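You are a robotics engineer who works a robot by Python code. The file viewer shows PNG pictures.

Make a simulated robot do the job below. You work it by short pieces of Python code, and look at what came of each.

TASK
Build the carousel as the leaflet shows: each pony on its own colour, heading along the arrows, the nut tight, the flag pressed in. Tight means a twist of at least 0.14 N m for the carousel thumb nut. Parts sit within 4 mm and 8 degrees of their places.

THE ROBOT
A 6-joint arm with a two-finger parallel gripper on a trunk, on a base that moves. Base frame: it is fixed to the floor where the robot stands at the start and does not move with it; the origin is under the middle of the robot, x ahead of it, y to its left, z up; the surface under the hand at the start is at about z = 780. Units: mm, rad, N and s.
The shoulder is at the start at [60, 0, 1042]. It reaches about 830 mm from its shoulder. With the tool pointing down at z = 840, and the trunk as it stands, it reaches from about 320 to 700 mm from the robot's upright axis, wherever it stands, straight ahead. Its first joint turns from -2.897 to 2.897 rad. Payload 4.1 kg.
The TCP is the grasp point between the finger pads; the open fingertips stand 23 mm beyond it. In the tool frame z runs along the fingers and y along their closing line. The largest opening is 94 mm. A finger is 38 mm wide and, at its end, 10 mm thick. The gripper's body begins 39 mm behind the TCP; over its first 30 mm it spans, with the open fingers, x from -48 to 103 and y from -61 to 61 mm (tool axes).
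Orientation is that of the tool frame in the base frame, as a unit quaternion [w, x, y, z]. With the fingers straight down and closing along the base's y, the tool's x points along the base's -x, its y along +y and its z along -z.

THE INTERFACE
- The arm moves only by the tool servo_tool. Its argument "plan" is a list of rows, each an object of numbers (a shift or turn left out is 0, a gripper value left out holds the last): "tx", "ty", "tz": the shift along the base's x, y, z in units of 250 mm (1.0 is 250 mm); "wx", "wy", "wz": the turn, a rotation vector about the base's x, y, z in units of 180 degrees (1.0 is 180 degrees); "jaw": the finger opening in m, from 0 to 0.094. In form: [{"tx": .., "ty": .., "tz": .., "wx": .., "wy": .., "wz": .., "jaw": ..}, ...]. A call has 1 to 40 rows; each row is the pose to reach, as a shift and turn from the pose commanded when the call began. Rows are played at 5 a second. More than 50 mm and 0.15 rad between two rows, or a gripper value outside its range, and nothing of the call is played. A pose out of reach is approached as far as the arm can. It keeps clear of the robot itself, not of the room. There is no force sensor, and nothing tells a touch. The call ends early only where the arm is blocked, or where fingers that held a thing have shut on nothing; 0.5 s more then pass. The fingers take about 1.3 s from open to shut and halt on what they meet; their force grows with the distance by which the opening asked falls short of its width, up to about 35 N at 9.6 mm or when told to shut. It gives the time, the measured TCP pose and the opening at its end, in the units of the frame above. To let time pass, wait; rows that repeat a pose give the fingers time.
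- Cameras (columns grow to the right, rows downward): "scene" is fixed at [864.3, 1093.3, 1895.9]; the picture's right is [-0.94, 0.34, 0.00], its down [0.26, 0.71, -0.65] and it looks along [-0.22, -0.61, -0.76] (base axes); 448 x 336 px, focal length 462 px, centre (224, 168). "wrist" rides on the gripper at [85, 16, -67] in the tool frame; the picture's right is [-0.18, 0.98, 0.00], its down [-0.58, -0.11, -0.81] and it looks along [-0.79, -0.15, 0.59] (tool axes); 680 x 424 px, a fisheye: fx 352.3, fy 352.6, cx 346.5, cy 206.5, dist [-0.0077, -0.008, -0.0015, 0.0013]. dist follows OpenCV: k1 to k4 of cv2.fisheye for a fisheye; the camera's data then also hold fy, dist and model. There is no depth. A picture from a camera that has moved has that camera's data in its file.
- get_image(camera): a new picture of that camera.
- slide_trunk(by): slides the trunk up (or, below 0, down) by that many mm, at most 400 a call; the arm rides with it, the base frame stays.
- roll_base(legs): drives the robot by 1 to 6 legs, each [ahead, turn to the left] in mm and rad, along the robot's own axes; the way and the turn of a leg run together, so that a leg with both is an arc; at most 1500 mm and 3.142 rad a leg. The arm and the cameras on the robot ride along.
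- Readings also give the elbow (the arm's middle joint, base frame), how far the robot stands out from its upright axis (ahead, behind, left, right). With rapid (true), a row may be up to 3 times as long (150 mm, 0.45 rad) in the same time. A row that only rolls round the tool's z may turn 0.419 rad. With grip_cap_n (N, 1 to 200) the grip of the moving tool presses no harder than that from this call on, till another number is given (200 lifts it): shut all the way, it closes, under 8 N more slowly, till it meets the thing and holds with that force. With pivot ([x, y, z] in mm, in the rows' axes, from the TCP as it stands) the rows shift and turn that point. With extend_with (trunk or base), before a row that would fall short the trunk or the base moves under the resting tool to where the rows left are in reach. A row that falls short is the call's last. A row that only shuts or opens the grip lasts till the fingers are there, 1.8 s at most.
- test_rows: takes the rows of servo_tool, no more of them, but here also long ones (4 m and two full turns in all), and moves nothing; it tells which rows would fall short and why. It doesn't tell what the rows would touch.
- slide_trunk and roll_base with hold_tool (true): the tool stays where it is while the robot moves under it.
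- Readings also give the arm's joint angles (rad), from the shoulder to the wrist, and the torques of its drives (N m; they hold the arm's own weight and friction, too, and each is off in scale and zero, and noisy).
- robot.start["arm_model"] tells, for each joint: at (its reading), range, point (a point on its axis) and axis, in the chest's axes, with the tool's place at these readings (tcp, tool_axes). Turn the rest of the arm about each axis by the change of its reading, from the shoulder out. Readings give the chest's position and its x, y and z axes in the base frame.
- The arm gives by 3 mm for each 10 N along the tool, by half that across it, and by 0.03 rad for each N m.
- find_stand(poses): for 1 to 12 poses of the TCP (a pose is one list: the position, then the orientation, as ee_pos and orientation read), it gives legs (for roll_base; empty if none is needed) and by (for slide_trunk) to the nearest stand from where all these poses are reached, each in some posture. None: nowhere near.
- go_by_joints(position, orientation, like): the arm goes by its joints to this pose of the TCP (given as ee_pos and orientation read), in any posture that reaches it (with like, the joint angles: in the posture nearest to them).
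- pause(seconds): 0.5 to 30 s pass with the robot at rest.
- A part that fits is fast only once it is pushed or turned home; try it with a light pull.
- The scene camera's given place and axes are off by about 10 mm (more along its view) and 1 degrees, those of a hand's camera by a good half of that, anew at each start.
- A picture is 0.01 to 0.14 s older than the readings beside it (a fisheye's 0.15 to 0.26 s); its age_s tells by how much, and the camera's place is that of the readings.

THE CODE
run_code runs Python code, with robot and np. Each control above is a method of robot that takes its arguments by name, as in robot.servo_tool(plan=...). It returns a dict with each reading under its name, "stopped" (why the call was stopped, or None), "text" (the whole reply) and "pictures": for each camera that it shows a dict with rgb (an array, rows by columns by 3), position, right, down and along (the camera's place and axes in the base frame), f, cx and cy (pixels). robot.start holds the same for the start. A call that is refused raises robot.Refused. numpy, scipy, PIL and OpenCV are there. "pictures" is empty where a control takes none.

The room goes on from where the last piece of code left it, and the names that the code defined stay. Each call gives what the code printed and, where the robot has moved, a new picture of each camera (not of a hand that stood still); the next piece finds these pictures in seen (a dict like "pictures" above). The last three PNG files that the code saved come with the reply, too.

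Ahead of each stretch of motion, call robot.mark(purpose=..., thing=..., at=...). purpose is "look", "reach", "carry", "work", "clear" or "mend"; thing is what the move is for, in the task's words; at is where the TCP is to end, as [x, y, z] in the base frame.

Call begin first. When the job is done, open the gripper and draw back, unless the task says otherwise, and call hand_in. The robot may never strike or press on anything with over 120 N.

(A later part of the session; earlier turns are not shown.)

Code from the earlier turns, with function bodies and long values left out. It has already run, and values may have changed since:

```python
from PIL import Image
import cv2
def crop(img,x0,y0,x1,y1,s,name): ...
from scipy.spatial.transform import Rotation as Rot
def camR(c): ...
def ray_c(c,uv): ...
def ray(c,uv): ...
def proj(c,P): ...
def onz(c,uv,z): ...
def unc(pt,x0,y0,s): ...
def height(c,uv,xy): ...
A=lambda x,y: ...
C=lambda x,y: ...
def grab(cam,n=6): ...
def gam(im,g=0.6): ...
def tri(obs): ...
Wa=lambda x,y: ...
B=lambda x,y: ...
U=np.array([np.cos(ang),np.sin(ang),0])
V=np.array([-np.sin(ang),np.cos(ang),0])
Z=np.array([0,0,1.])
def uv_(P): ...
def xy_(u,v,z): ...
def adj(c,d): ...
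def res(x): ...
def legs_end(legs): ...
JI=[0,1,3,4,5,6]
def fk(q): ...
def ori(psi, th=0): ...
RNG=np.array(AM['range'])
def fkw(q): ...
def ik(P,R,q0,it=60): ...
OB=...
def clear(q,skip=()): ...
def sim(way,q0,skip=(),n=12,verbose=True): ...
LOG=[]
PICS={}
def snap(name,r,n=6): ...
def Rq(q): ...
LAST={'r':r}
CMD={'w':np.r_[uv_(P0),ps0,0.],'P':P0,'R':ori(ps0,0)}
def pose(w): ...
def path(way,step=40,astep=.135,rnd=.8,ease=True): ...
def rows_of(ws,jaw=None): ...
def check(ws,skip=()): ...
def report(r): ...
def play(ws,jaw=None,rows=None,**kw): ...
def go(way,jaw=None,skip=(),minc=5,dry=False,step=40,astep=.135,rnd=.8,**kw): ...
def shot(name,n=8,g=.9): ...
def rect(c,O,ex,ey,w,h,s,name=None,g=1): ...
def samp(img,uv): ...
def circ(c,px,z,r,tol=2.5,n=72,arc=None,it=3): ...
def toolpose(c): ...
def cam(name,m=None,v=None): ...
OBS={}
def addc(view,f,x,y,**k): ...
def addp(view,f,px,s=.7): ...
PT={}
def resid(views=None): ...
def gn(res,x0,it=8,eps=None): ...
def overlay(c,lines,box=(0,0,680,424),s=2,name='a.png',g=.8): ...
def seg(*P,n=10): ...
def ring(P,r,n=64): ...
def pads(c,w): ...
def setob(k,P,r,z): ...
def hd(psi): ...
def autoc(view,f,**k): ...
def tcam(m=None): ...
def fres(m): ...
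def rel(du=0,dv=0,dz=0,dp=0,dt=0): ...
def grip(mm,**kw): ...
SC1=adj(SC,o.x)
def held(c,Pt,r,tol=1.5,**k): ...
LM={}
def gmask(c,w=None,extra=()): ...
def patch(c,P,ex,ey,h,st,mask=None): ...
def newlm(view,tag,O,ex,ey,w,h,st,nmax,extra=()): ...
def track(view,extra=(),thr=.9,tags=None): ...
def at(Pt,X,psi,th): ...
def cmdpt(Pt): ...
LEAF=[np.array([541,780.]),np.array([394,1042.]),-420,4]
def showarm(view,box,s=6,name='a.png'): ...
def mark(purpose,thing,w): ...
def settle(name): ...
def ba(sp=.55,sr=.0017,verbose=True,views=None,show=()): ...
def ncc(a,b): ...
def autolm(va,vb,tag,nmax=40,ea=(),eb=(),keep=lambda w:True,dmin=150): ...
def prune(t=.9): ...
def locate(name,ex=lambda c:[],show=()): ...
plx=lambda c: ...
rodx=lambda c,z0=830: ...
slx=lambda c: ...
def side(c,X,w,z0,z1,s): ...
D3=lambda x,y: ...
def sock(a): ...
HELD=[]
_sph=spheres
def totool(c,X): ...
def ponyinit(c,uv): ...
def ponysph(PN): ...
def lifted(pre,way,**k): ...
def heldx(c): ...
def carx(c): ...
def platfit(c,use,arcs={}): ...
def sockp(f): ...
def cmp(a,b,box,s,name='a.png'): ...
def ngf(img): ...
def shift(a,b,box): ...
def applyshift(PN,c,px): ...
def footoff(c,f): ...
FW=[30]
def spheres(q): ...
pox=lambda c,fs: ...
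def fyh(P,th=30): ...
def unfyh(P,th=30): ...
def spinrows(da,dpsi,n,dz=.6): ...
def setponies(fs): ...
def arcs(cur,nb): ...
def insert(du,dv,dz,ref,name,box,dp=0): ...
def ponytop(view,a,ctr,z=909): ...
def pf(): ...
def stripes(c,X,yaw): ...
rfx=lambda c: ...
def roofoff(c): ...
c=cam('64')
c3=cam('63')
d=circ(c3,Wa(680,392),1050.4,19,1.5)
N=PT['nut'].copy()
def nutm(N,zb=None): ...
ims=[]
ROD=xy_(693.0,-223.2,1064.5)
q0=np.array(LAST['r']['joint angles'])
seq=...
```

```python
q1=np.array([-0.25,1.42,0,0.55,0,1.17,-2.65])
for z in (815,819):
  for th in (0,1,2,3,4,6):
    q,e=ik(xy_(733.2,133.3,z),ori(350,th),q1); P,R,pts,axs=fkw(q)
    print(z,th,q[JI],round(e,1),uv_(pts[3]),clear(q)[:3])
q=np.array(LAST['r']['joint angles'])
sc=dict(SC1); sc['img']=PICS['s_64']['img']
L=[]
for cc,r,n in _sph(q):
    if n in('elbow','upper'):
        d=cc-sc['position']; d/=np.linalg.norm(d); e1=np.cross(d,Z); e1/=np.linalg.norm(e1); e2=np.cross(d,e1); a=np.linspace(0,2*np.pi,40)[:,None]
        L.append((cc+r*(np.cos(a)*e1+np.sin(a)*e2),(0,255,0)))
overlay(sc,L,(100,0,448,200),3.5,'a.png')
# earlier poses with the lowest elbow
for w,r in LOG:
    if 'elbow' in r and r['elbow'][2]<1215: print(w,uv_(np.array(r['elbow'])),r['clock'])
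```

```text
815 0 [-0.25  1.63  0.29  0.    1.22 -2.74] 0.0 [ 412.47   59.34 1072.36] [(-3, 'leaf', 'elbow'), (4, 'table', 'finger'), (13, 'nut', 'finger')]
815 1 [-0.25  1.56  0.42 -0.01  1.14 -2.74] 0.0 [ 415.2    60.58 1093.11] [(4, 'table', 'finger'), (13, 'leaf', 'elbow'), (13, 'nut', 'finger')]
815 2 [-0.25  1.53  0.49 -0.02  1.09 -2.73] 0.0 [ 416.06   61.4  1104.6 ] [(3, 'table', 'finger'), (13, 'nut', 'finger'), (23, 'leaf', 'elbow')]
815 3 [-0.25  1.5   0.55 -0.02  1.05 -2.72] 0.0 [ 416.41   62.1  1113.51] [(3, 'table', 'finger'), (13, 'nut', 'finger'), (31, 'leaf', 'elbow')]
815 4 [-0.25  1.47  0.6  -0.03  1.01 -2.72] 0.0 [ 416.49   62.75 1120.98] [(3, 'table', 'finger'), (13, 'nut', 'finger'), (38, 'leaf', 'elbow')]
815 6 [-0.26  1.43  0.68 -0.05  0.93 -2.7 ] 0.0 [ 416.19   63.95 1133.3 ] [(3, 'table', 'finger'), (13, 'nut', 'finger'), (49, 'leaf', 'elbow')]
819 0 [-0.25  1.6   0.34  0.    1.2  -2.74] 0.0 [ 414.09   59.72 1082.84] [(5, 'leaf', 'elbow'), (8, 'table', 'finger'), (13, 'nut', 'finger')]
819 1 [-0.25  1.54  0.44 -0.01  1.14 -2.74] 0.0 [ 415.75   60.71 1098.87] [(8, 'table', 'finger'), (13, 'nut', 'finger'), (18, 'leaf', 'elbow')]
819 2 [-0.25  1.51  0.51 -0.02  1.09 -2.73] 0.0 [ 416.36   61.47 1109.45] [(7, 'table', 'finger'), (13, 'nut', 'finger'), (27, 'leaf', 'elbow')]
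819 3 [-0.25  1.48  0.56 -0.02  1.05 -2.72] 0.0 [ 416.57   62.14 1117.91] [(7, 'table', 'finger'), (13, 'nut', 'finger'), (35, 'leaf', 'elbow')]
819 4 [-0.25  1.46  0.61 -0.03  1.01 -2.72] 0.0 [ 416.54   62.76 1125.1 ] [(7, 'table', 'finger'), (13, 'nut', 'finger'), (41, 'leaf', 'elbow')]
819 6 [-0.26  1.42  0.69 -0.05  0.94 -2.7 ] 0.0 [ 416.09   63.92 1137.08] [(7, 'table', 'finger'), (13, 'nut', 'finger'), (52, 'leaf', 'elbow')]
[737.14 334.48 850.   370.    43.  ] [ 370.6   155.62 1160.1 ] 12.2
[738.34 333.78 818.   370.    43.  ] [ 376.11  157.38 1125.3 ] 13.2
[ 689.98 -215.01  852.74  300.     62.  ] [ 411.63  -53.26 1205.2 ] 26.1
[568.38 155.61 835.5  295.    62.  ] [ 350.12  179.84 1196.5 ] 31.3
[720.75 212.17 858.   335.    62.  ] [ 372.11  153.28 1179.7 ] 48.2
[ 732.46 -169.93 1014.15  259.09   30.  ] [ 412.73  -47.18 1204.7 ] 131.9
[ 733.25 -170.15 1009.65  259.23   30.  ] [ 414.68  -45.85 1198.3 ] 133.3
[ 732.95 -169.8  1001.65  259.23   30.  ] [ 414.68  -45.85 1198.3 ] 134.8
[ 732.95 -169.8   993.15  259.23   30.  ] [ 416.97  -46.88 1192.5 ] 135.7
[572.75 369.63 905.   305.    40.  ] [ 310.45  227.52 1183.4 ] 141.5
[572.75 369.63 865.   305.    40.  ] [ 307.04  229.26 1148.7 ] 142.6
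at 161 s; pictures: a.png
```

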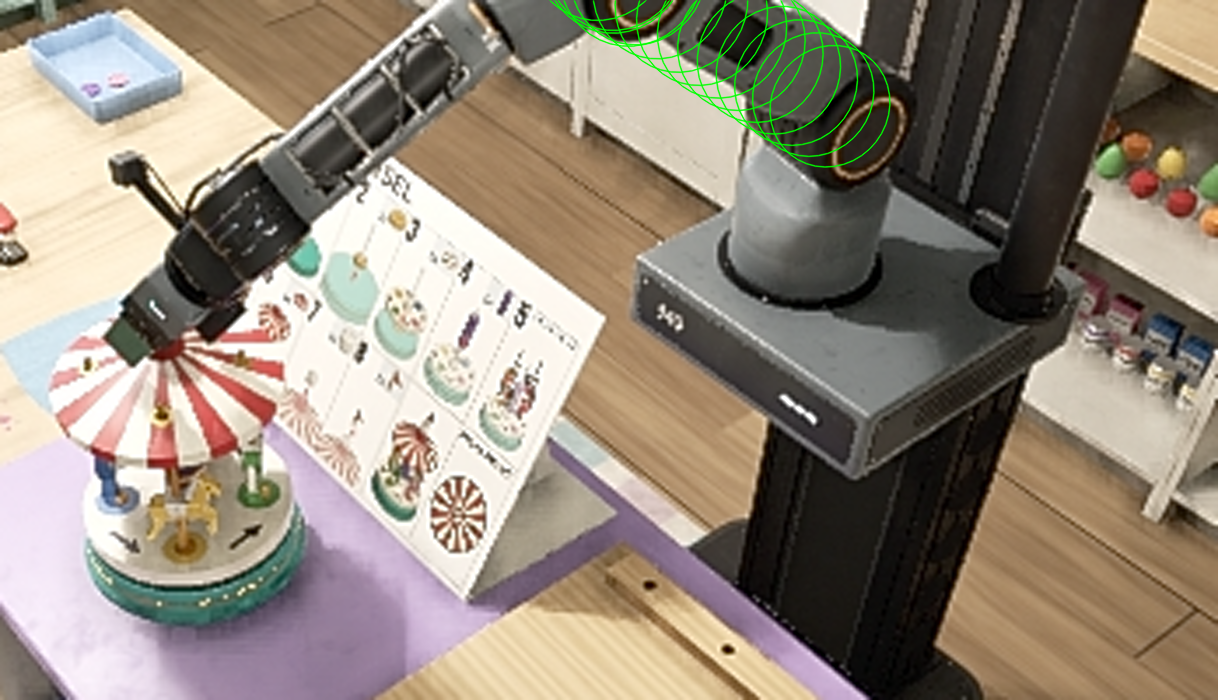

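```python
LEAN=[2.5]
rad=np.cos(np.radians(13))*U+np.sin(np.radians(13))*V
def pose(w):
    a=np.radians(LEAN[0])*np.clip((1050-w[2])/130,0,1)
    return xy_(*w[:3]),Rot.from_rotvec(a*np.cross(-Z,rad)).as_matrix()@ori(w[3],w[4])
Rn=pose((733,133,817,283,0))[1]; print(uv_(Rn[:,2]),uv_(Rn[:,1]))
G=np.r_[uv_(np.r_[PT['nut'][:2],801.5]-Rn@[0,0,15.5]),283,0]; print(G)
pre=[rel(dz=d) for d in (8,22,40)]
way=[(698,-195,1122,289,36),(712,-60,1105,287,22),(728,100,985,284,4),G+[0,0,85,0,0],G+[0,0,22,0,0]]
ws=lifted(pre,way); FW[0]=56
em,lim,cl=check(ws)
print(robot.test_rows(plan=rows_of(np.vstack([ws,[G]]))[:40])['text'])
assert em<1 and lim>.05 and cl>=5
mark('reach','carousel thumb nut',G)
rows=rows_of(ws)
for r_ in rows[8:]: r_['jaw']=.056
play(ws,rows=rows)
c=locate('65')
```

```text
[ 0.04  0.01 -1.  ] [-0.97 -0.22 -0.04]
[732.5  133.16 816.99 283.     0.  ]
18 rows; q [-0.25  1.42  0.62  0.    1.05 -1.57] ikerr 0.0 lim 0.59 dq 0.10 [(8, 'rhub', 'finger'), (10, 'nut', 'finger'), (14, 'roof3', 'finger'), (23, 'rod', 'finger')]
every row is in reach
t 165.0 stopped None cmd [732.5  133.16 838.99 283.     0.  ] err [-1.34  1.39 -0.19] deg [-0.06 -0.03  0.11] width 56.2 chest z 1126.9
   q [-0.25, 1.415, 0.0, 0.632, -0.003, 1.049, -1.567] tau [-0.08, -20.41, 0.27, -6.58, -0.08, -0.14, 0.0]
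t 165.5 stopped None cmd [732.5  133.16 838.99 283.     0.  ] err [-1.34  1.39  0.21] deg [-0.06 -0.03  0.11] width 56.2 chest z 1126.9
   q [-0.25, 1.414, 0.0, 0.635, -0.003, 1.049, -1.567] tau [0.26, -20.5, 0.36, -6.89, -0.05, -0.01, -0.01]
cam in tool [ 84.55  15.43 -68.95] [-38.74 -46.75  92.4 ]
65 tracked 0 []
chi2 279.8 dof 1503 mount [ 2.13  4.75 -1.88] [ 0.34 -0.09 -0.34] sd [0.32 0.21 0.43] [0.04 0.03 0.04]
60 [-0.3  -0.11  0.51] [-0.04  0.02 -0.04] n 32 maxres 0.16
63 [ 0.47  0.16 -0.16] [-0.02 -0.03 -0.01] n 31 maxres 0.33
64 [-0.34 -0.16  0.13] [-0.03 -0.01 -0.01] n 31 maxres 0.22
pruned []
chi2 279.8 dof 1503 mount [ 2.13  4.75 -1.88] [ 0.34 -0.09 -0.34] sd [0.32 0.21 0.43] [0.04 0.03 0.04]
60 [-0.3  -0.11  0.51] [-0.04  0.02 -0.04] n 32 maxres 0.16
63 [ 0.47  0.16 -0.16] [-0.02 -0.03 -0.01] n 31 maxres 0.33
64 [-0.34 -0.16  0.13] [-0.03 -0.01 -0.01] n 31 maxres 0.22
actual-cmd [-1.25  1.42  1.22] [-0.09 -0.05  0.12]
at 166 s; pictures: scene, wrist, a.png
```

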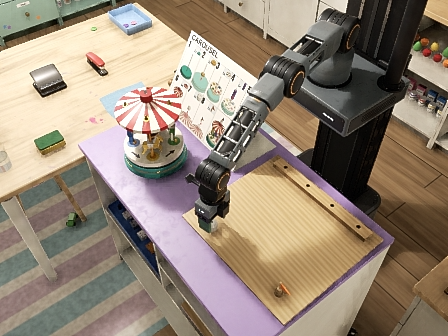

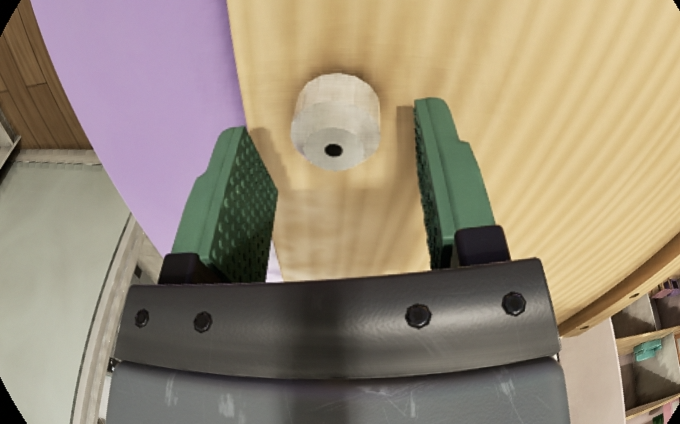

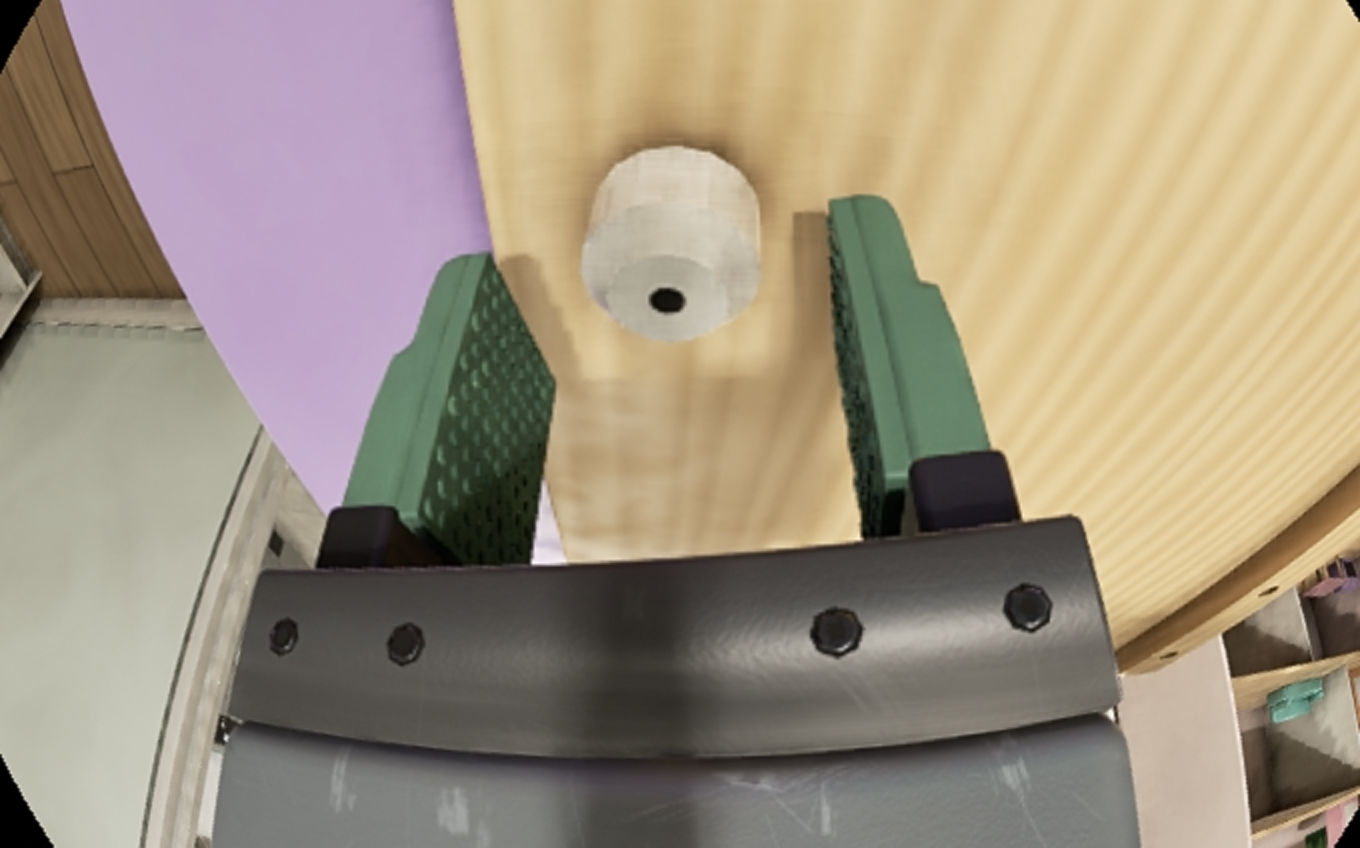

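```python
c=cam('65'); print('pred',proj(c,PT['nut']))
d=circ(c,Wa(667,300),817.5,2.9,1.0); print(d['px'],uv_(d['ctr']),d['r'],d['frac'],totool(c,d['ctr']))
OBS[('65','nut')]=(d['px'],.25); ba(show=['nut']); c=cam('65'); N=PT['nut'].copy(); print(uv_(N),totool(c,N),totool(c,N-16*Z),uv_(c['P'])-CMD['w'][:3])
def nutm(N,ax=Z):
    e1=np.cross(ax,[1,0,0]); e1/=np.linalg.norm(e1); e2=np.cross(ax,e1); a=np.linspace(0,2*np.pi,64)[:,None]; rg=lambda h,r:N-h*ax+r*(np.cos(a)*e1+np.sin(a)*e2)
    return [(rg(27,17.5),(255,0,0)),(rg(8,17.5),(0,160,0)),(rg(0,10.5),(0,0,255)),(rg(0,3),(255,0,255))]
overlay(c,nutm(N),(270,50,410,190),6,'a.png',1.2)
crop(gam(c['img'],1.4),270,50,410,190,6,'b.png')
crop(PICS['s_65']['img'],100,70,200,190,8,'c.png')
```

```text
pred [[333.73 147.01]]
[333.2  149.92] [733.32 134.85 817.5 ] 3.233989752974897 0.9583333333333334 [ 0.17 -1.08 22.78]
chi2 281.2 dof 1505 mount [ 2.29  4.78 -2.05] [ 0.33 -0.1  -0.34] sd [0.29 0.21 0.4 ] [0.04 0.03 0.04]
63 [ 0.48  0.16 -0.15] [-0.02 -0.03 -0.01] n 31 maxres 0.33
64 [-0.34 -0.15  0.13] [-0.03 -0.01 -0.01] n 31 maxres 0.22
65 [-0.26 -0.38 -0.39] [-0.01  0.   -0.  ] n 1 maxres 0.04
nut [733.01 133.5  818.09] [0.35 0.28 0.51]
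[733.01 133.5  818.09] [ 1.11 -0.86 21.79] [ 1.08 -0.15 37.78] [-1.51  1.04  0.83]
at 166 s; pictures: a.png, b.png, c.png
```

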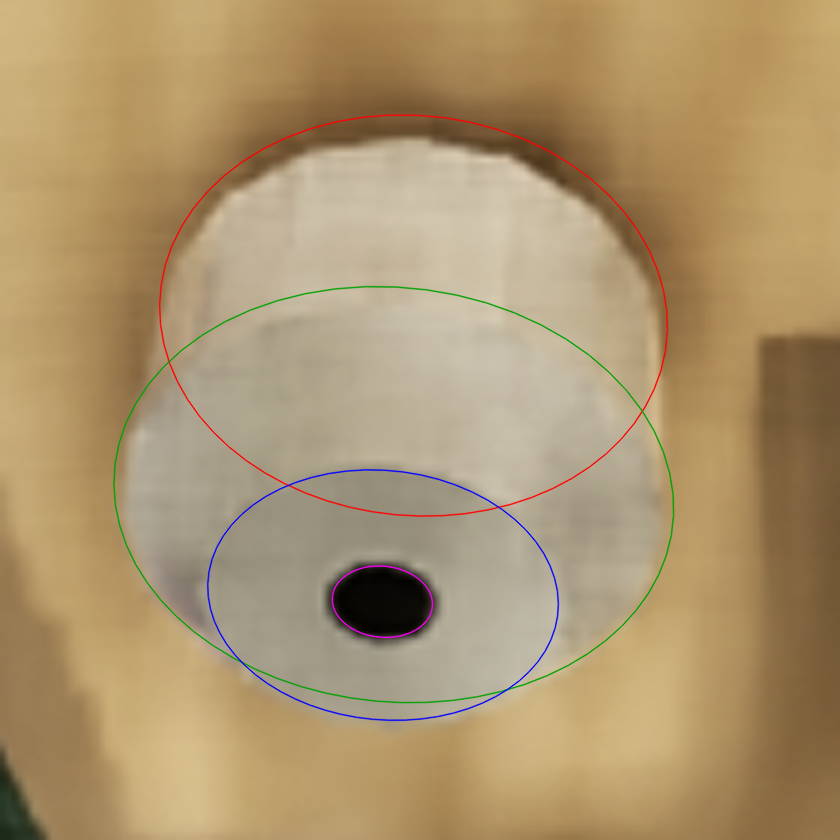

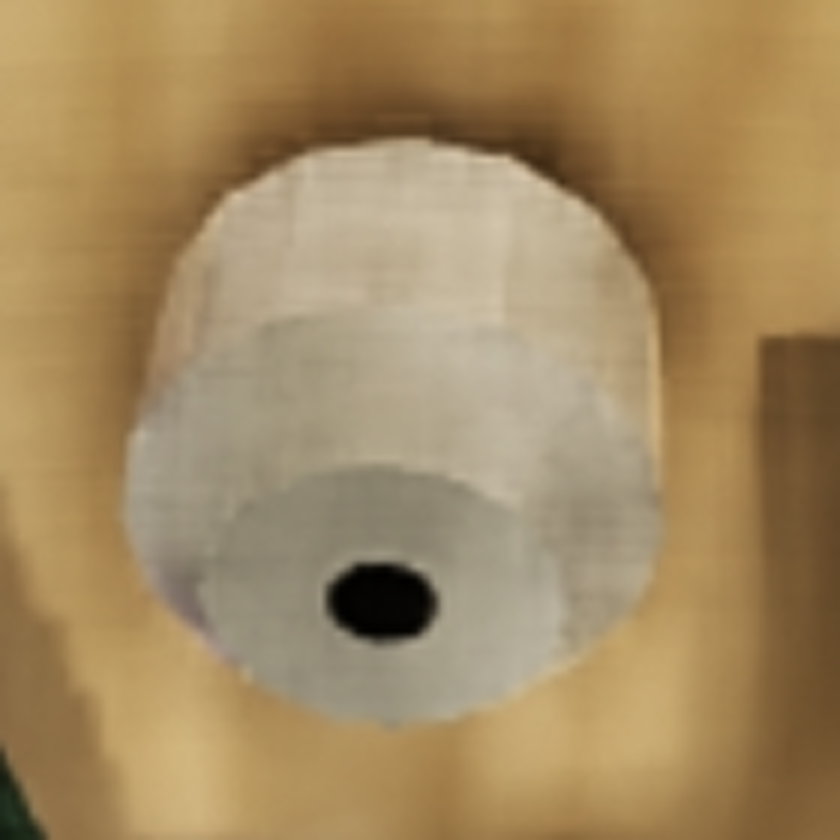

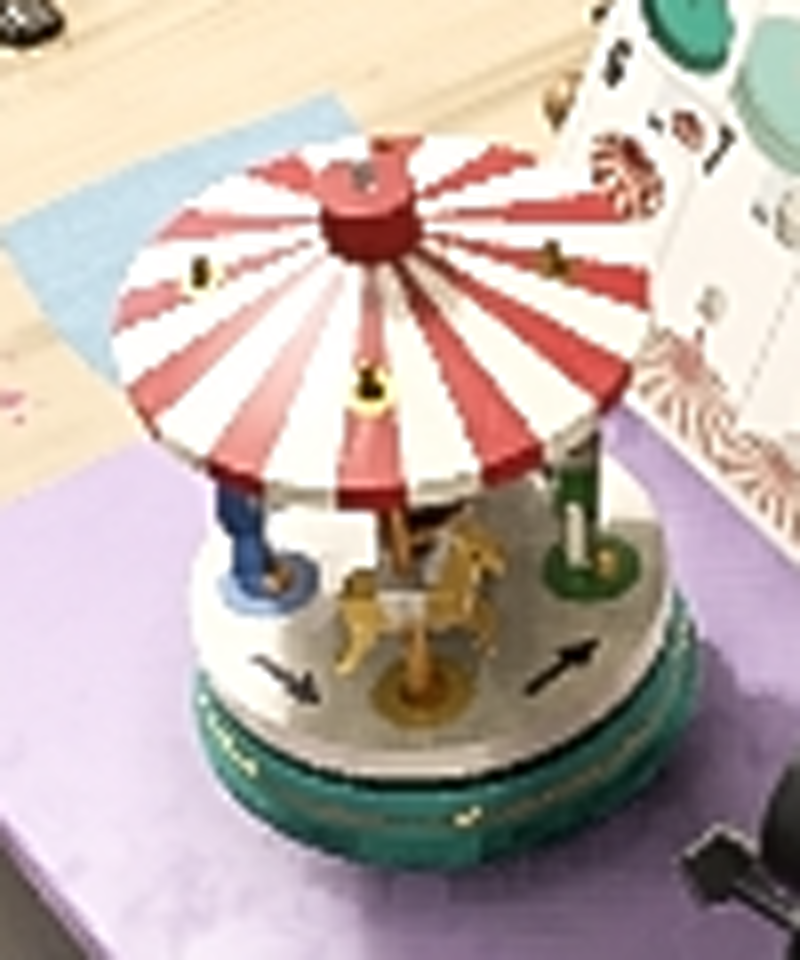

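```python
d=circ(c,Wa(667,300),N[2],11,1.0); print(d['px'],d['r'],d['frac'])
h=np.array([np.cos(np.radians(283)),np.sin(np.radians(283))])*.7
G2=rel(h[0],h[1],-22)
go([G2],step=10,minc=3)
c=settle('66')
d=circ(c,proj(c,N)[0],N[2],3.2,1.2); print(d['px'],uv_(d['ctr']),d['r'],d['frac'],totool(c,d['ctr']),totool(c,d['ctr']-16*Z))
off=totool(c,d['ctr']-16*Z)
if abs(off[0])<1.2 and abs(off[1])<1.5:
    grip(0,grip_cap_n=200); shot('67')
```

```text
[333.46 150.26] 10.893854843523766 0.6666666666666666
5 rows; q [-0.24  1.49  0.55  0.    1.05 -1.57] ikerr 0.0 lim 0.52 dq 0.02 [(5, 'table', 'finger'), (10, 'nut', 'finger'), (32, 'leaf', 'elbow'), (139, 'roof', 'cam')]
t 166.8 stopped None cmd [732.65 132.48 816.99 283.     0.  ] err [-0.54  0.88  0.21] deg [-0.06 -0.03  0.11] width 56.2 chest z 1126.9
   q [-0.248, 1.485, 0.0, 0.562, -0.003, 1.049, -1.569] tau [-0.35, -20.26, 0.3, -6.98, -0.08, -0.07, 0.04]
t 167.3 stopped None cmd [732.65 132.48 816.99 283.     0.  ] err [-0.51  0.98  0.21] deg [-0.06 -0.03  0.11] width 56.2 chest z 1126.9
   q [-0.248, 1.485, 0.0, 0.564, -0.003, 1.049, -1.569] tau [0.09, -19.98, 0.39, -6.87, -0.07, -0.01, -0.01]
cam in tool [ 84.88  16.63 -67.91] [-38.63 -46.7   92.41]
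[329.77 200.42] [733.22 133.14 818.09] 3.1604357891779857 0.8888888888888888 [ 0.37 -1.47 -0.4 ] [ 0.33 -0.76 15.59]
t 168.5 stopped None cmd [732.65 132.48 816.99 283.     0.  ] err [-0.76  0.86  0.01] deg [-0.06 -0.03  0.11] width 32.8 chest z 1126.9
   q [-0.248, 1.484, 0.0, 0.567, -0.003, 1.047, -1.569] tau [-0.11, -20.09, 0.1, -6.8, -0.04, -0.09, 0.0]
cam in tool [ 84.88  16.63 -67.91] [-38.61 -46.69  92.41]
at 169 s; pictures: scene, wrist, a.png
```

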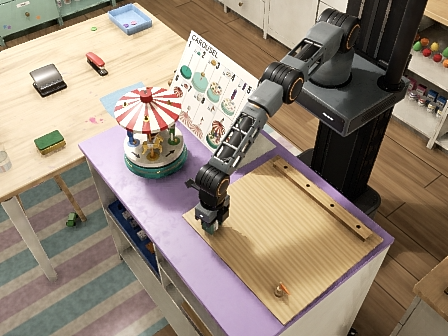

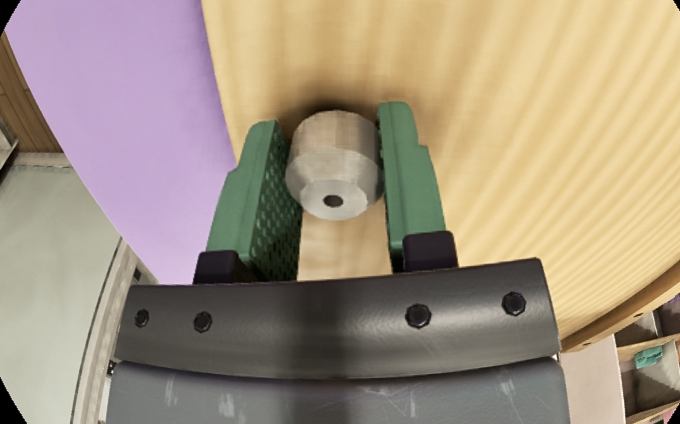

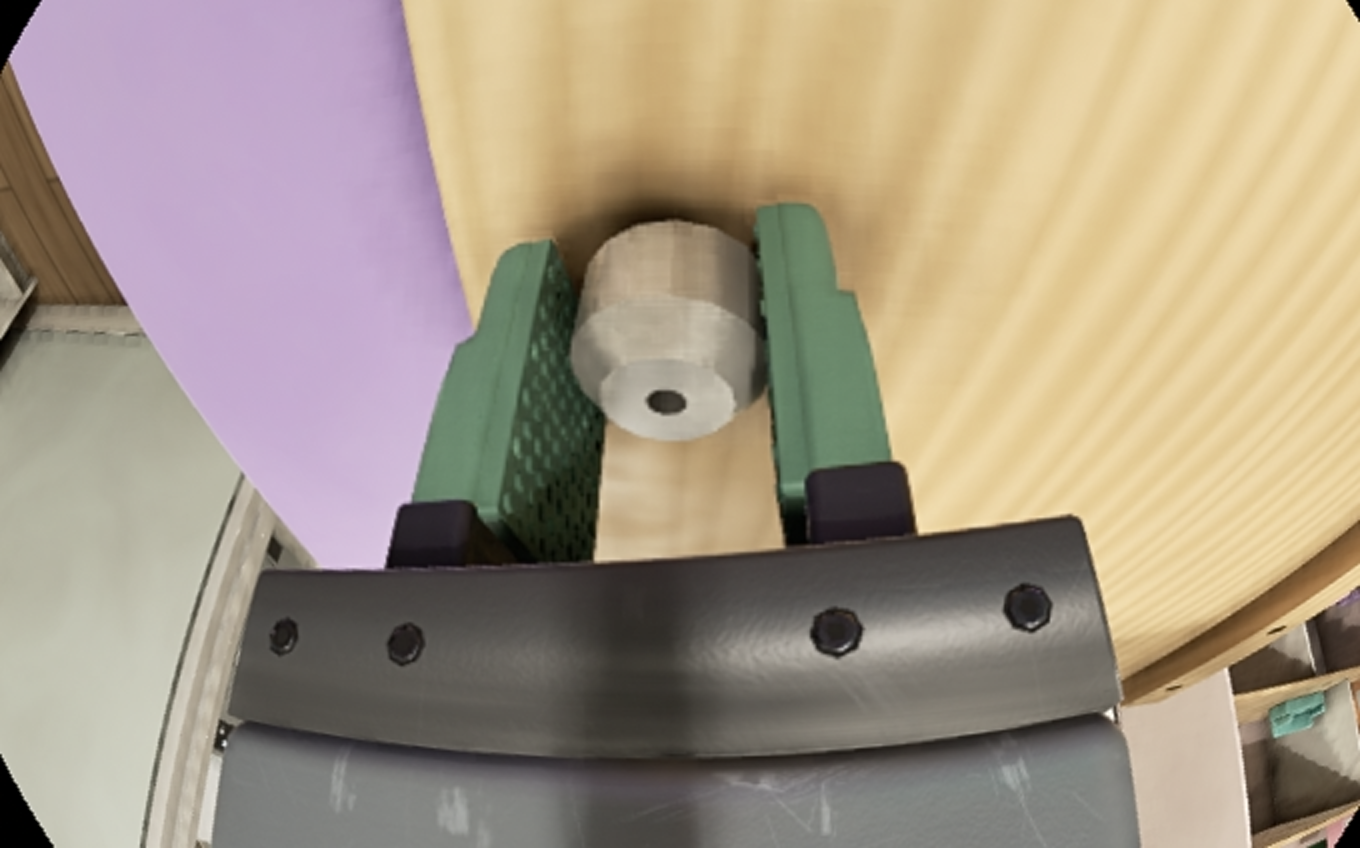

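```python
OB.pop('nut'); HELD[:]=[(np.array([0,0,15.]),17)]; FW[0]=33
T=np.array([694.2,-223.4,1120,324,0])
pre=[rel(dz=d) for d in (5,18,42)]
ws=lifted(pre,[(730,120,960,290,0),(712,-20,1105,305,0),(698,-170,1126,321,0),T])
em,lim,cl=check(ws); print(robot.test_rows(plan=rows_of(ws))['text'])
assert em<1 and lim>.05 and cl>=2
mark('carry','carousel thumb nut',T+[0,0,-30,0,0])
play(ws); LEAN[0]=0
c=settle('68')
```

```text
18 rows; q [ 0.33  1.01  0.56  0.    1.57 -2.86] ikerr 0.0 lim 0.14 dq 0.13 [(3, 'table', 'held'), (23, 'rod', 'held'), (37, 'leaf', 'elbow'), (37, 'rhub', 'held')]
every row is in reach
t 172.7 stopped None cmd [ 694.2 -223.4 1120.   324.     0. ] err [-0.78 -1.15  0.3 ] deg [ 0.36 -0.06 -0.05] width 32.8 chest z 1126.9
   q [0.333, 1.012, 0.0, 0.557, 0.003, 1.571, -2.862] tau [-0.35, -19.73, 0.41, -7.08, -0.13, -0.09, 0.06]
t 173.2 stopped None cmd [ 694.2 -223.4 1120.   324.     0. ] err [-0.84 -1.02  0.4 ] deg [ 0.36 -0.06 -0.18] width 32.8 chest z 1126.9
   q [0.332, 1.012, 0.0, 0.559, 0.003, 1.571, -2.862] tau [0.17, -19.34, 0.16, -7.4, -0.05, 0.05, 0.0]
cam in tool [ 83.93  15.23 -68.13] [-38.85 -46.65  92.36]
at 173 s; pictures: scene, wrist, a.png
```

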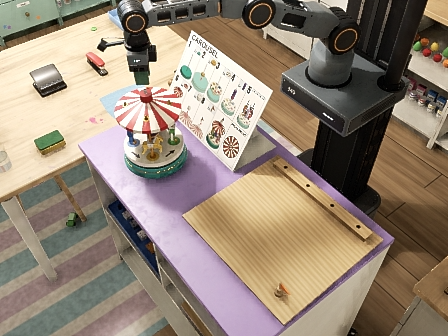

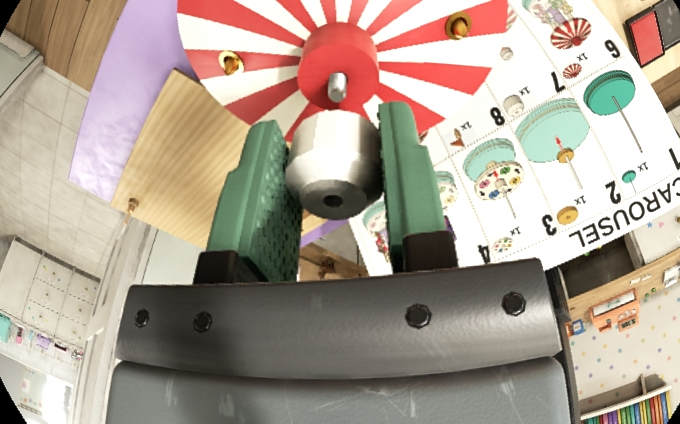

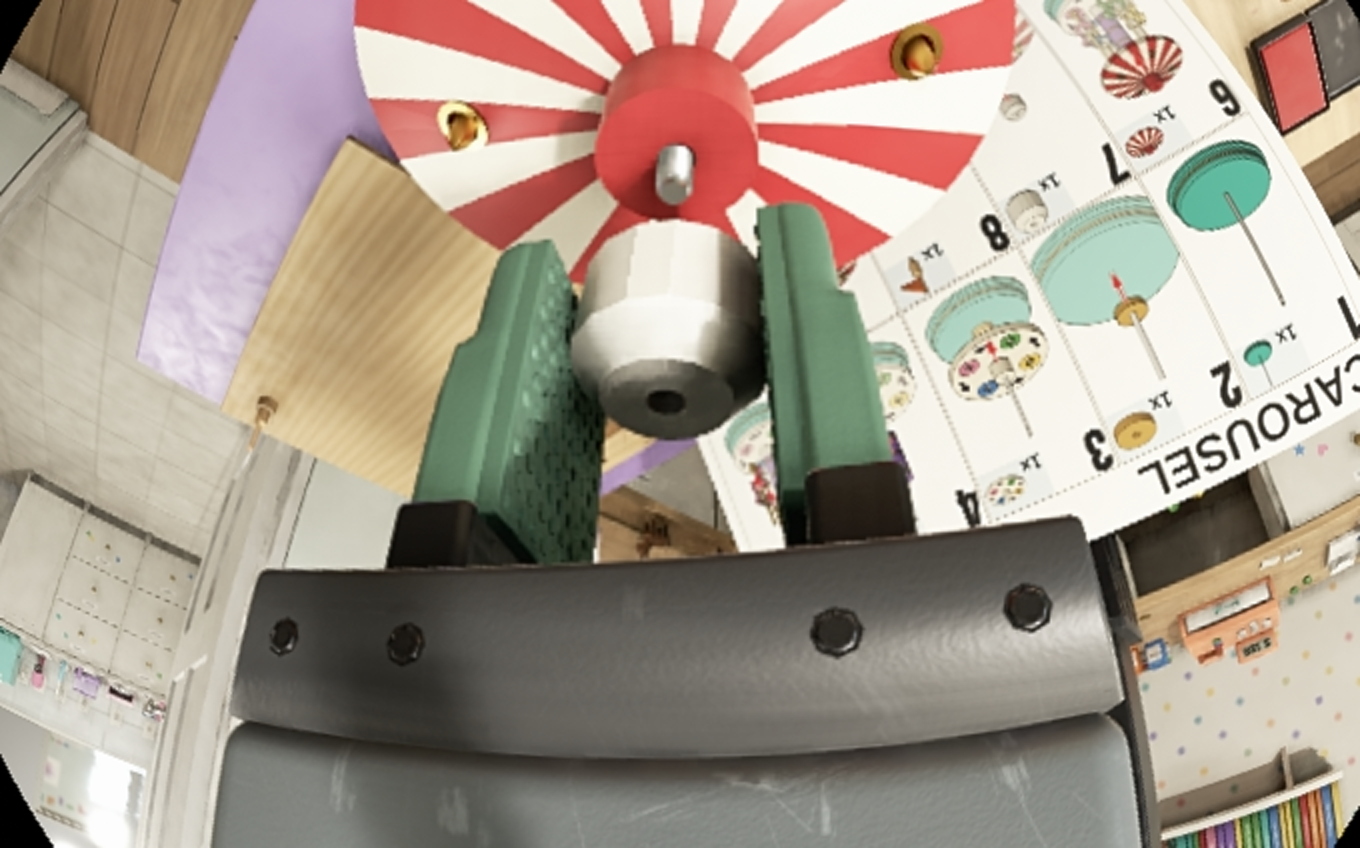

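```python
c=cam('68'); track('68',[],thr=.93); ba(); prune(); ba(); c=cam('68'); print('act-cmd',uv_(c['P'])-CMD['w'][:3],uv_(np.degrees(Rot.from_matrix(c['R']@CMD['R'].T).as_rotvec())))
d=circ(c,Wa(676,155),1050,19,1.5); print('hub',uv_(d['ctr']),d['r'],d['frac'],totool(c,d['ctr']))
c4=cam('64'); d4=circ(c4,Wa(673,399),1050,19,1.5); print(uv_(d4['ctr']),d4['r'])
Ph,res=tri([(c,d['px']),(c4,d4['px'])]); print('hub tri',uv_(Ph),res,totool(c,Ph))
dn=held(c,np.array([0.3,0,-.4]),3.2,1); dn2=held(c,np.array([0.3,0,-.4]),11,1)
crop(gam(c['img'],1.),280,10,400,130,7,'a.png')
def nutm(N,ax=Z):
    e1=np.cross(ax,[1,0,0]); e1/=np.linalg.norm(e1); e2=np.cross(ax,e1); a=np.linspace(0,2*np.pi,64)[:,None]; rg=lambda h,r:N-h*ax+r*(np.cos(a)*e1+np.sin(a)*e2)
    return [(rg(25,17),(255,0,0)),(rg(7,17),(0,160,0)),(rg(0,11),(0,0,255)),(rg(0,3.2),(255,0,255))]
overlay(c,nutm(dn['ctr'],-c['R'][:,2])+[(ring(Ph,19),(0,255,255)),(ring(ROD,3.5),(0,255,0))],(270,10,410,230),4,'b.png',1)
```

```text
68 tracked 20 ['L0', 'L2', 'L3', 'L5', 'L7', 'L8', 'L10', 'L11', 'L12', 'L13', 'L14', 'L15', 'M1', 'M9', 'A0', 'A1', 'A5', 'A20', 'A23', 'A25']
chi2 284.2 dof 1545 mount [ 2.3   4.77 -2.07] [ 0.33 -0.1  -0.33] sd [0.28 0.21 0.37] [0.04 0.03 0.03]
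64 [-0.34 -0.14  0.12] [-0.03 -0.01 -0.01] n 31 maxres 0.22
65 [-0.27 -0.37 -0.39] [-0.01  0.   -0.  ] n 1 maxres 0.04
68 [-0.09 -0.3   0.17] [-0.07  0.01  0.03] n 20 maxres 0.18
pruned []
chi2 284.2 dof 1545 mount [ 2.3   4.77 -2.07] [ 0.33 -0.1  -0.33] sd [0.28 0.21 0.37] [0.04 0.03 0.03]
64 [-0.34 -0.14  0.12] [-0.03 -0.01 -0.01] n 31 maxres 0.22
65 [-0.27 -0.37 -0.39] [-0.01  0.   -0.  ] n 1 maxres 0.04
68 [-0.09 -0.3   0.17] [-0.07  0.01  0.03] n 20 maxres 0.18
act-cmd [-1.1  -0.99  1.16] [ 0.25 -0.03 -0.1 ]
hub [ 693.12 -223.1  1050.  ] 19.067426320498672 0.5972222222222222 [-0.59 -0.77 71.17]
[ 693.5  -222.94 1050.  ] 19.119850009413124
hub tri [ 693.38 -223.22 1050.54] [array([-0.3,  0.1]), array([ 0.2, -0.3])] [-0.31 -0.83 70.63]
held [ 0.06 -0.6  -0.4 ] r 3.16 frac 0.90 [332.66 200.66]
held [-0.09 -0.46 -0.4 ] r 10.70 frac 0.46 [333.19 200.89]
at 173 s; pictures: a.png, b.png
```

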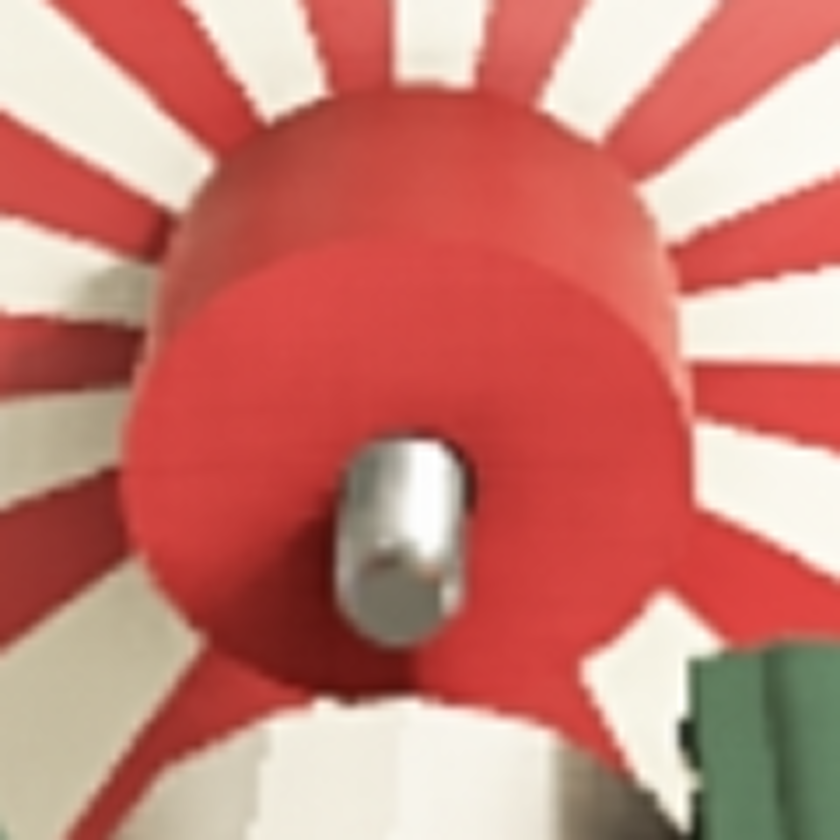

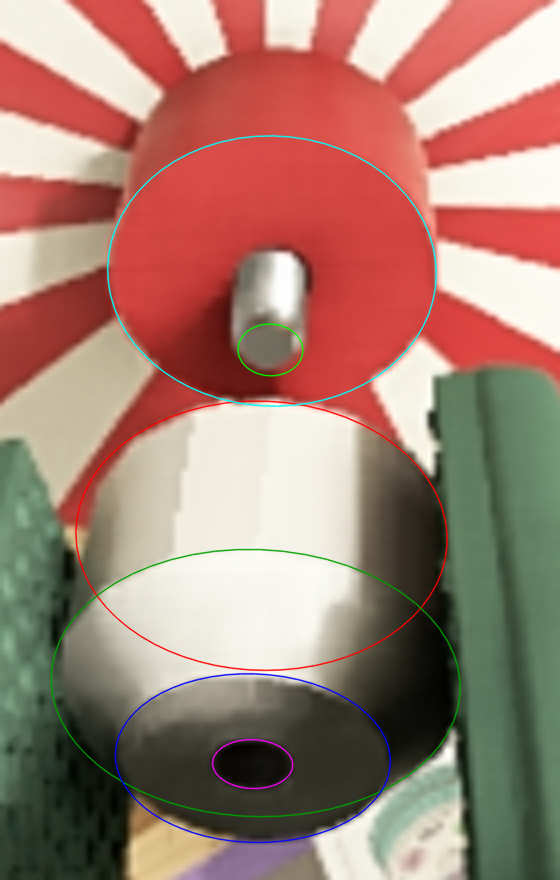

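```python
N=PT['nut']; print(uv_(N))
ims=[]
for n in ['13','14','39']:
    cc=cam(n); dd=N-cc['position']; dd/=np.linalg.norm(dd); X=N-14*Z; ex=np.cross(dd,Z); ex/=np.linalg.norm(ex); ey=np.cross(dd,ex)
    im=np.ascontiguousarray(gam(np.clip(rect(cc,X-28*ex-28*ey,ex,ey,56,56,8),0,255),.7).astype(np.uint8))
    for z,r,col in [(786,17,(255,0,0)),(786,10,(255,0,255)),(N[2]-25,17,(0,0,255))]:
        Pp=ring(np.r_[N[:2],z],r); D=Pp-cc['position']; t=((X-cc['position'])@dd)/(D@dd); Q=cc['position']+D*t[:,None]-X
        uv=np.c_[Q@ex+28,Q@ey+28]*8
        for p in uv[::2]: cv2.circle(im,(int(p[0]),int(p[1])),1,col,-1)
    ims.append(im)
Image.fromarray(np.hstack(ims)).save('a.png')
print({k:uv_(v).round(1) for k,v in PT.items() if k not in LM})
crop(PICS['s_68']['img'],180,200,250,250,12,'b.png')
crop(PICS['68']['img'],100,50,260,230,5,'c.png')
```

```text
[733.01 133.5  818.11]
{'blue': array([511.1, 121.8, 804.1]), 'hub': array([570.8, 149.5, 834. ]), 'pink': array([543.3, 209.4, 804. ]), 'green': array([630.7, 177.2, 804.3]), 'washer': array([738.7, 333.8, 797.9]), 'yellow': array([598.7,  89.6, 804. ]), 'sleeve': array([725.9, 209. , 893.3]), 'roofhub': array([571.9, 369.7, 858.2]), 'bc1': array([774.6,  39.6, 787.4]), 'bc2': array([776.5, 478.3, 786.8]), 'nut': array([733. , 133.5, 818.1]), 'flagtop': array([726.9, 409.2, 847.8]), 'basetop': array([ 693.9, -223.4,  819.1]), 'L4': array([416.7, -98.4, 996.6]), 'L9': array([ 437.1, -443.4,  883.6]), 'F2': array([-233. ,  766.3, 1093.7]), 'F5': array([1145.1, -169.6,  286.2]), 'rodtop': array([ 693.1, -223. , 1064.9]), 'G0': array([ 13862.5, -13010.2, -25940.7]), 'G1': array([1656., -800.,   10.]), 'G3': array([1352., -676.,   10.]), 'T0': array([ 374.8, -500.4,  745. ]), 'T1': array([ 432.4, -454.8,  745. ]), 'T3': array([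 376. , -447.6,  745. ]), 'T4': array([ 420.4, -522. ,  745. ]), 'B1': array([564.5, 363.5,  -9.6]), 'B5': array([ 2849.2, -1805.2,   -27.2]), 'B10': array([  -475.8,   8948.7, -12372.6]), 'gtip': array([411.4, 311. , 981.4]), 'rh1': array([509.2, 393. , 814.4]), 'rkp': array([411.3, 210.4, 806.6]), 'rh3': array([633.4, 346.3, 816.8]), 'rh2': array([594.8, 432.3, 815.2]), 'rh4': array([548.9, 306.5, 814.7]), 'rkb': array([411.9, 409.9, 807. ])}
at 173 s; pictures: a.png, b.png, c.png
```

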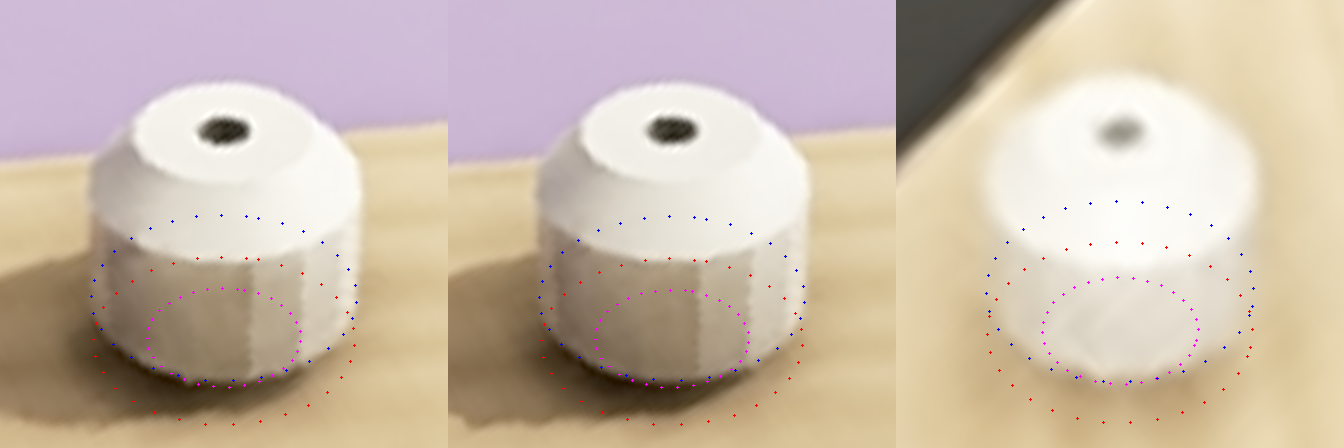

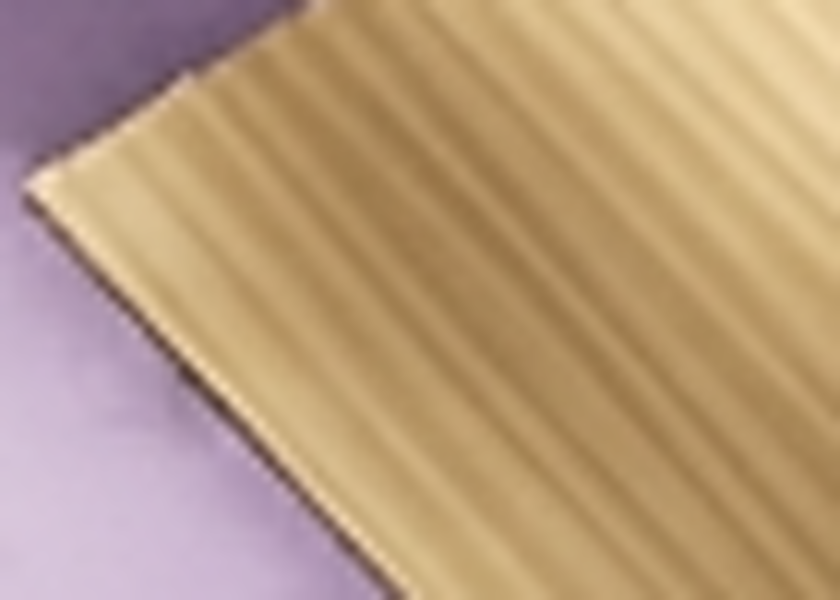

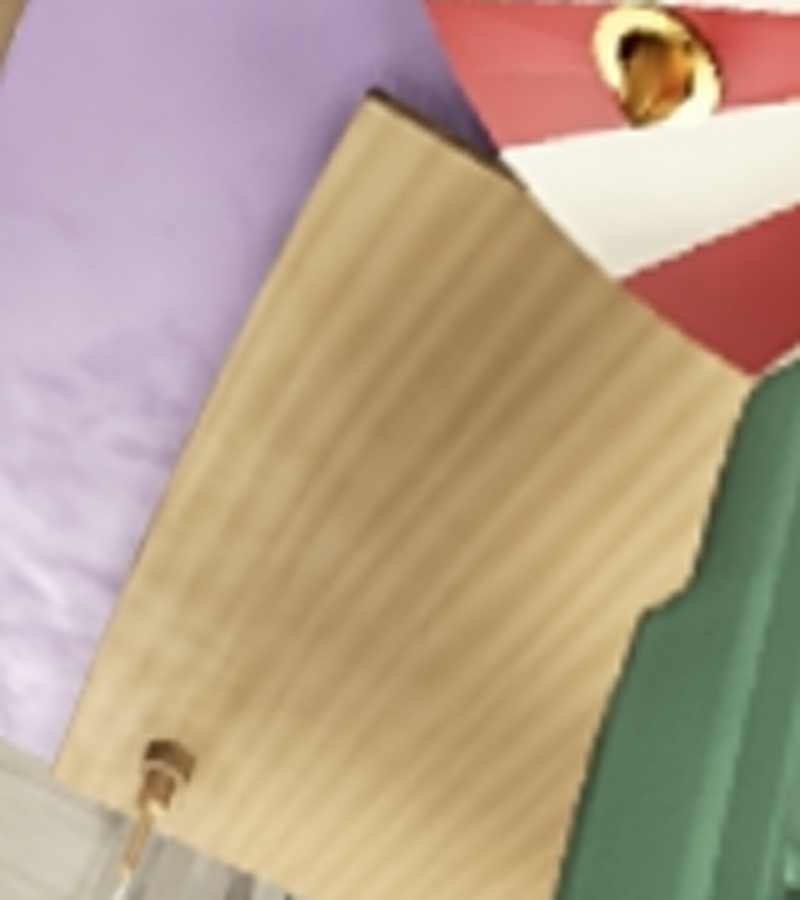

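```python
NB=np.array([0,-.55,29.6]); ROD=xy_(693.1,-223.05,1064.5)
go([rel(-.3,.5,-25)],step=9,minc=-50)
nfx=lambda c:[ring(np.r_[ROD[:2],990],106),ring(c['P'],25)]
c=locate('69',nfx); print('nut bottom',uv_(c['P']+c['R']@NB)-uv_(ROD))
```

```text
5 rows; q [ 0.33  1.    0.66  0.    1.48 -2.86] ikerr 0.0 lim 0.14 dq 0.03 [(-2, 'rod', 'held'), (12, 'rhub', 'held'), (41, 'roof3', 'held'), (53, 'roof2', 'held')]
t 174.6 stopped None cmd [ 693.9 -222.9 1095.   324.     0. ] err [-0.5  -0.79  0.6 ] deg [ 0.36 -0.06 -0.18] width 32.8 chest z 1126.9
   q [0.332, 0.993, 0.0, 0.668, 0.003, 1.48, -2.861] tau [-0.09, -19.62, 0.0, -7.2, 0.01, 0.07, 0.03]
t 175.1 stopped None cmd [ 693.9 -222.9 1095.   324.     0. ] err [-0.62 -0.54  1.  ] deg [ 0.36 -0.06 -0.18] width 32.8 chest z 1126.9
   q [0.332, 0.993, 0.0, 0.668, 0.003, 1.48, -2.861] tau [0.04, -19.02, 0.1, -7.33, -0.04, 0.03, 0.02]
cam in tool [ 84.14  16.63 -67.14] [-38.75 -46.5   92.49]
69 tracked 17 ['L0', 'L2', 'L3', 'L5', 'L7', 'L11', 'L12', 'L13', 'L14', 'L15', 'M1', 'M9', 'A0', 'A1', 'A5', 'A20', 'A23']
chi2 286.2 dof 1579 mount [ 2.26  4.76 -2.01] [ 0.33 -0.09 -0.33] sd [0.27 0.21 0.36] [0.04 0.03 0.03]
65 [-0.26 -0.39 -0.4 ] [-0.01  0.   -0.  ] n 1 maxres 0.04
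68 [-0.06 -0.32  0.16] [-0.07  0.    0.03] n 20 maxres 0.17
69 [-0.24  0.02  0.02] [0.01 0.03 0.01] n 17 maxres 0.16
pruned []
chi2 286.2 dof 1579 mount [ 2.26  4.76 -2.01] [ 0.33 -0.09 -0.33] sd [0.27 0.21 0.36] [0.04 0.03 0.03]
65 [-0.26 -0.39 -0.4 ] [-0.01  0.   -0.  ] n 1 maxres 0.04
68 [-0.06 -0.32  0.16] [-0.07  0.    0.03] n 20 maxres 0.17
69 [-0.24  0.02  0.02] [0.01 0.03 0.01] n 17 maxres 0.16
actual-cmd [-1.3  -0.84  1.05] [ 0.25 -0.08 -0.15]
nut bottom [-0.14 -0.12  1.95]
at 175 s; pictures: scene, wrist, a.png
```

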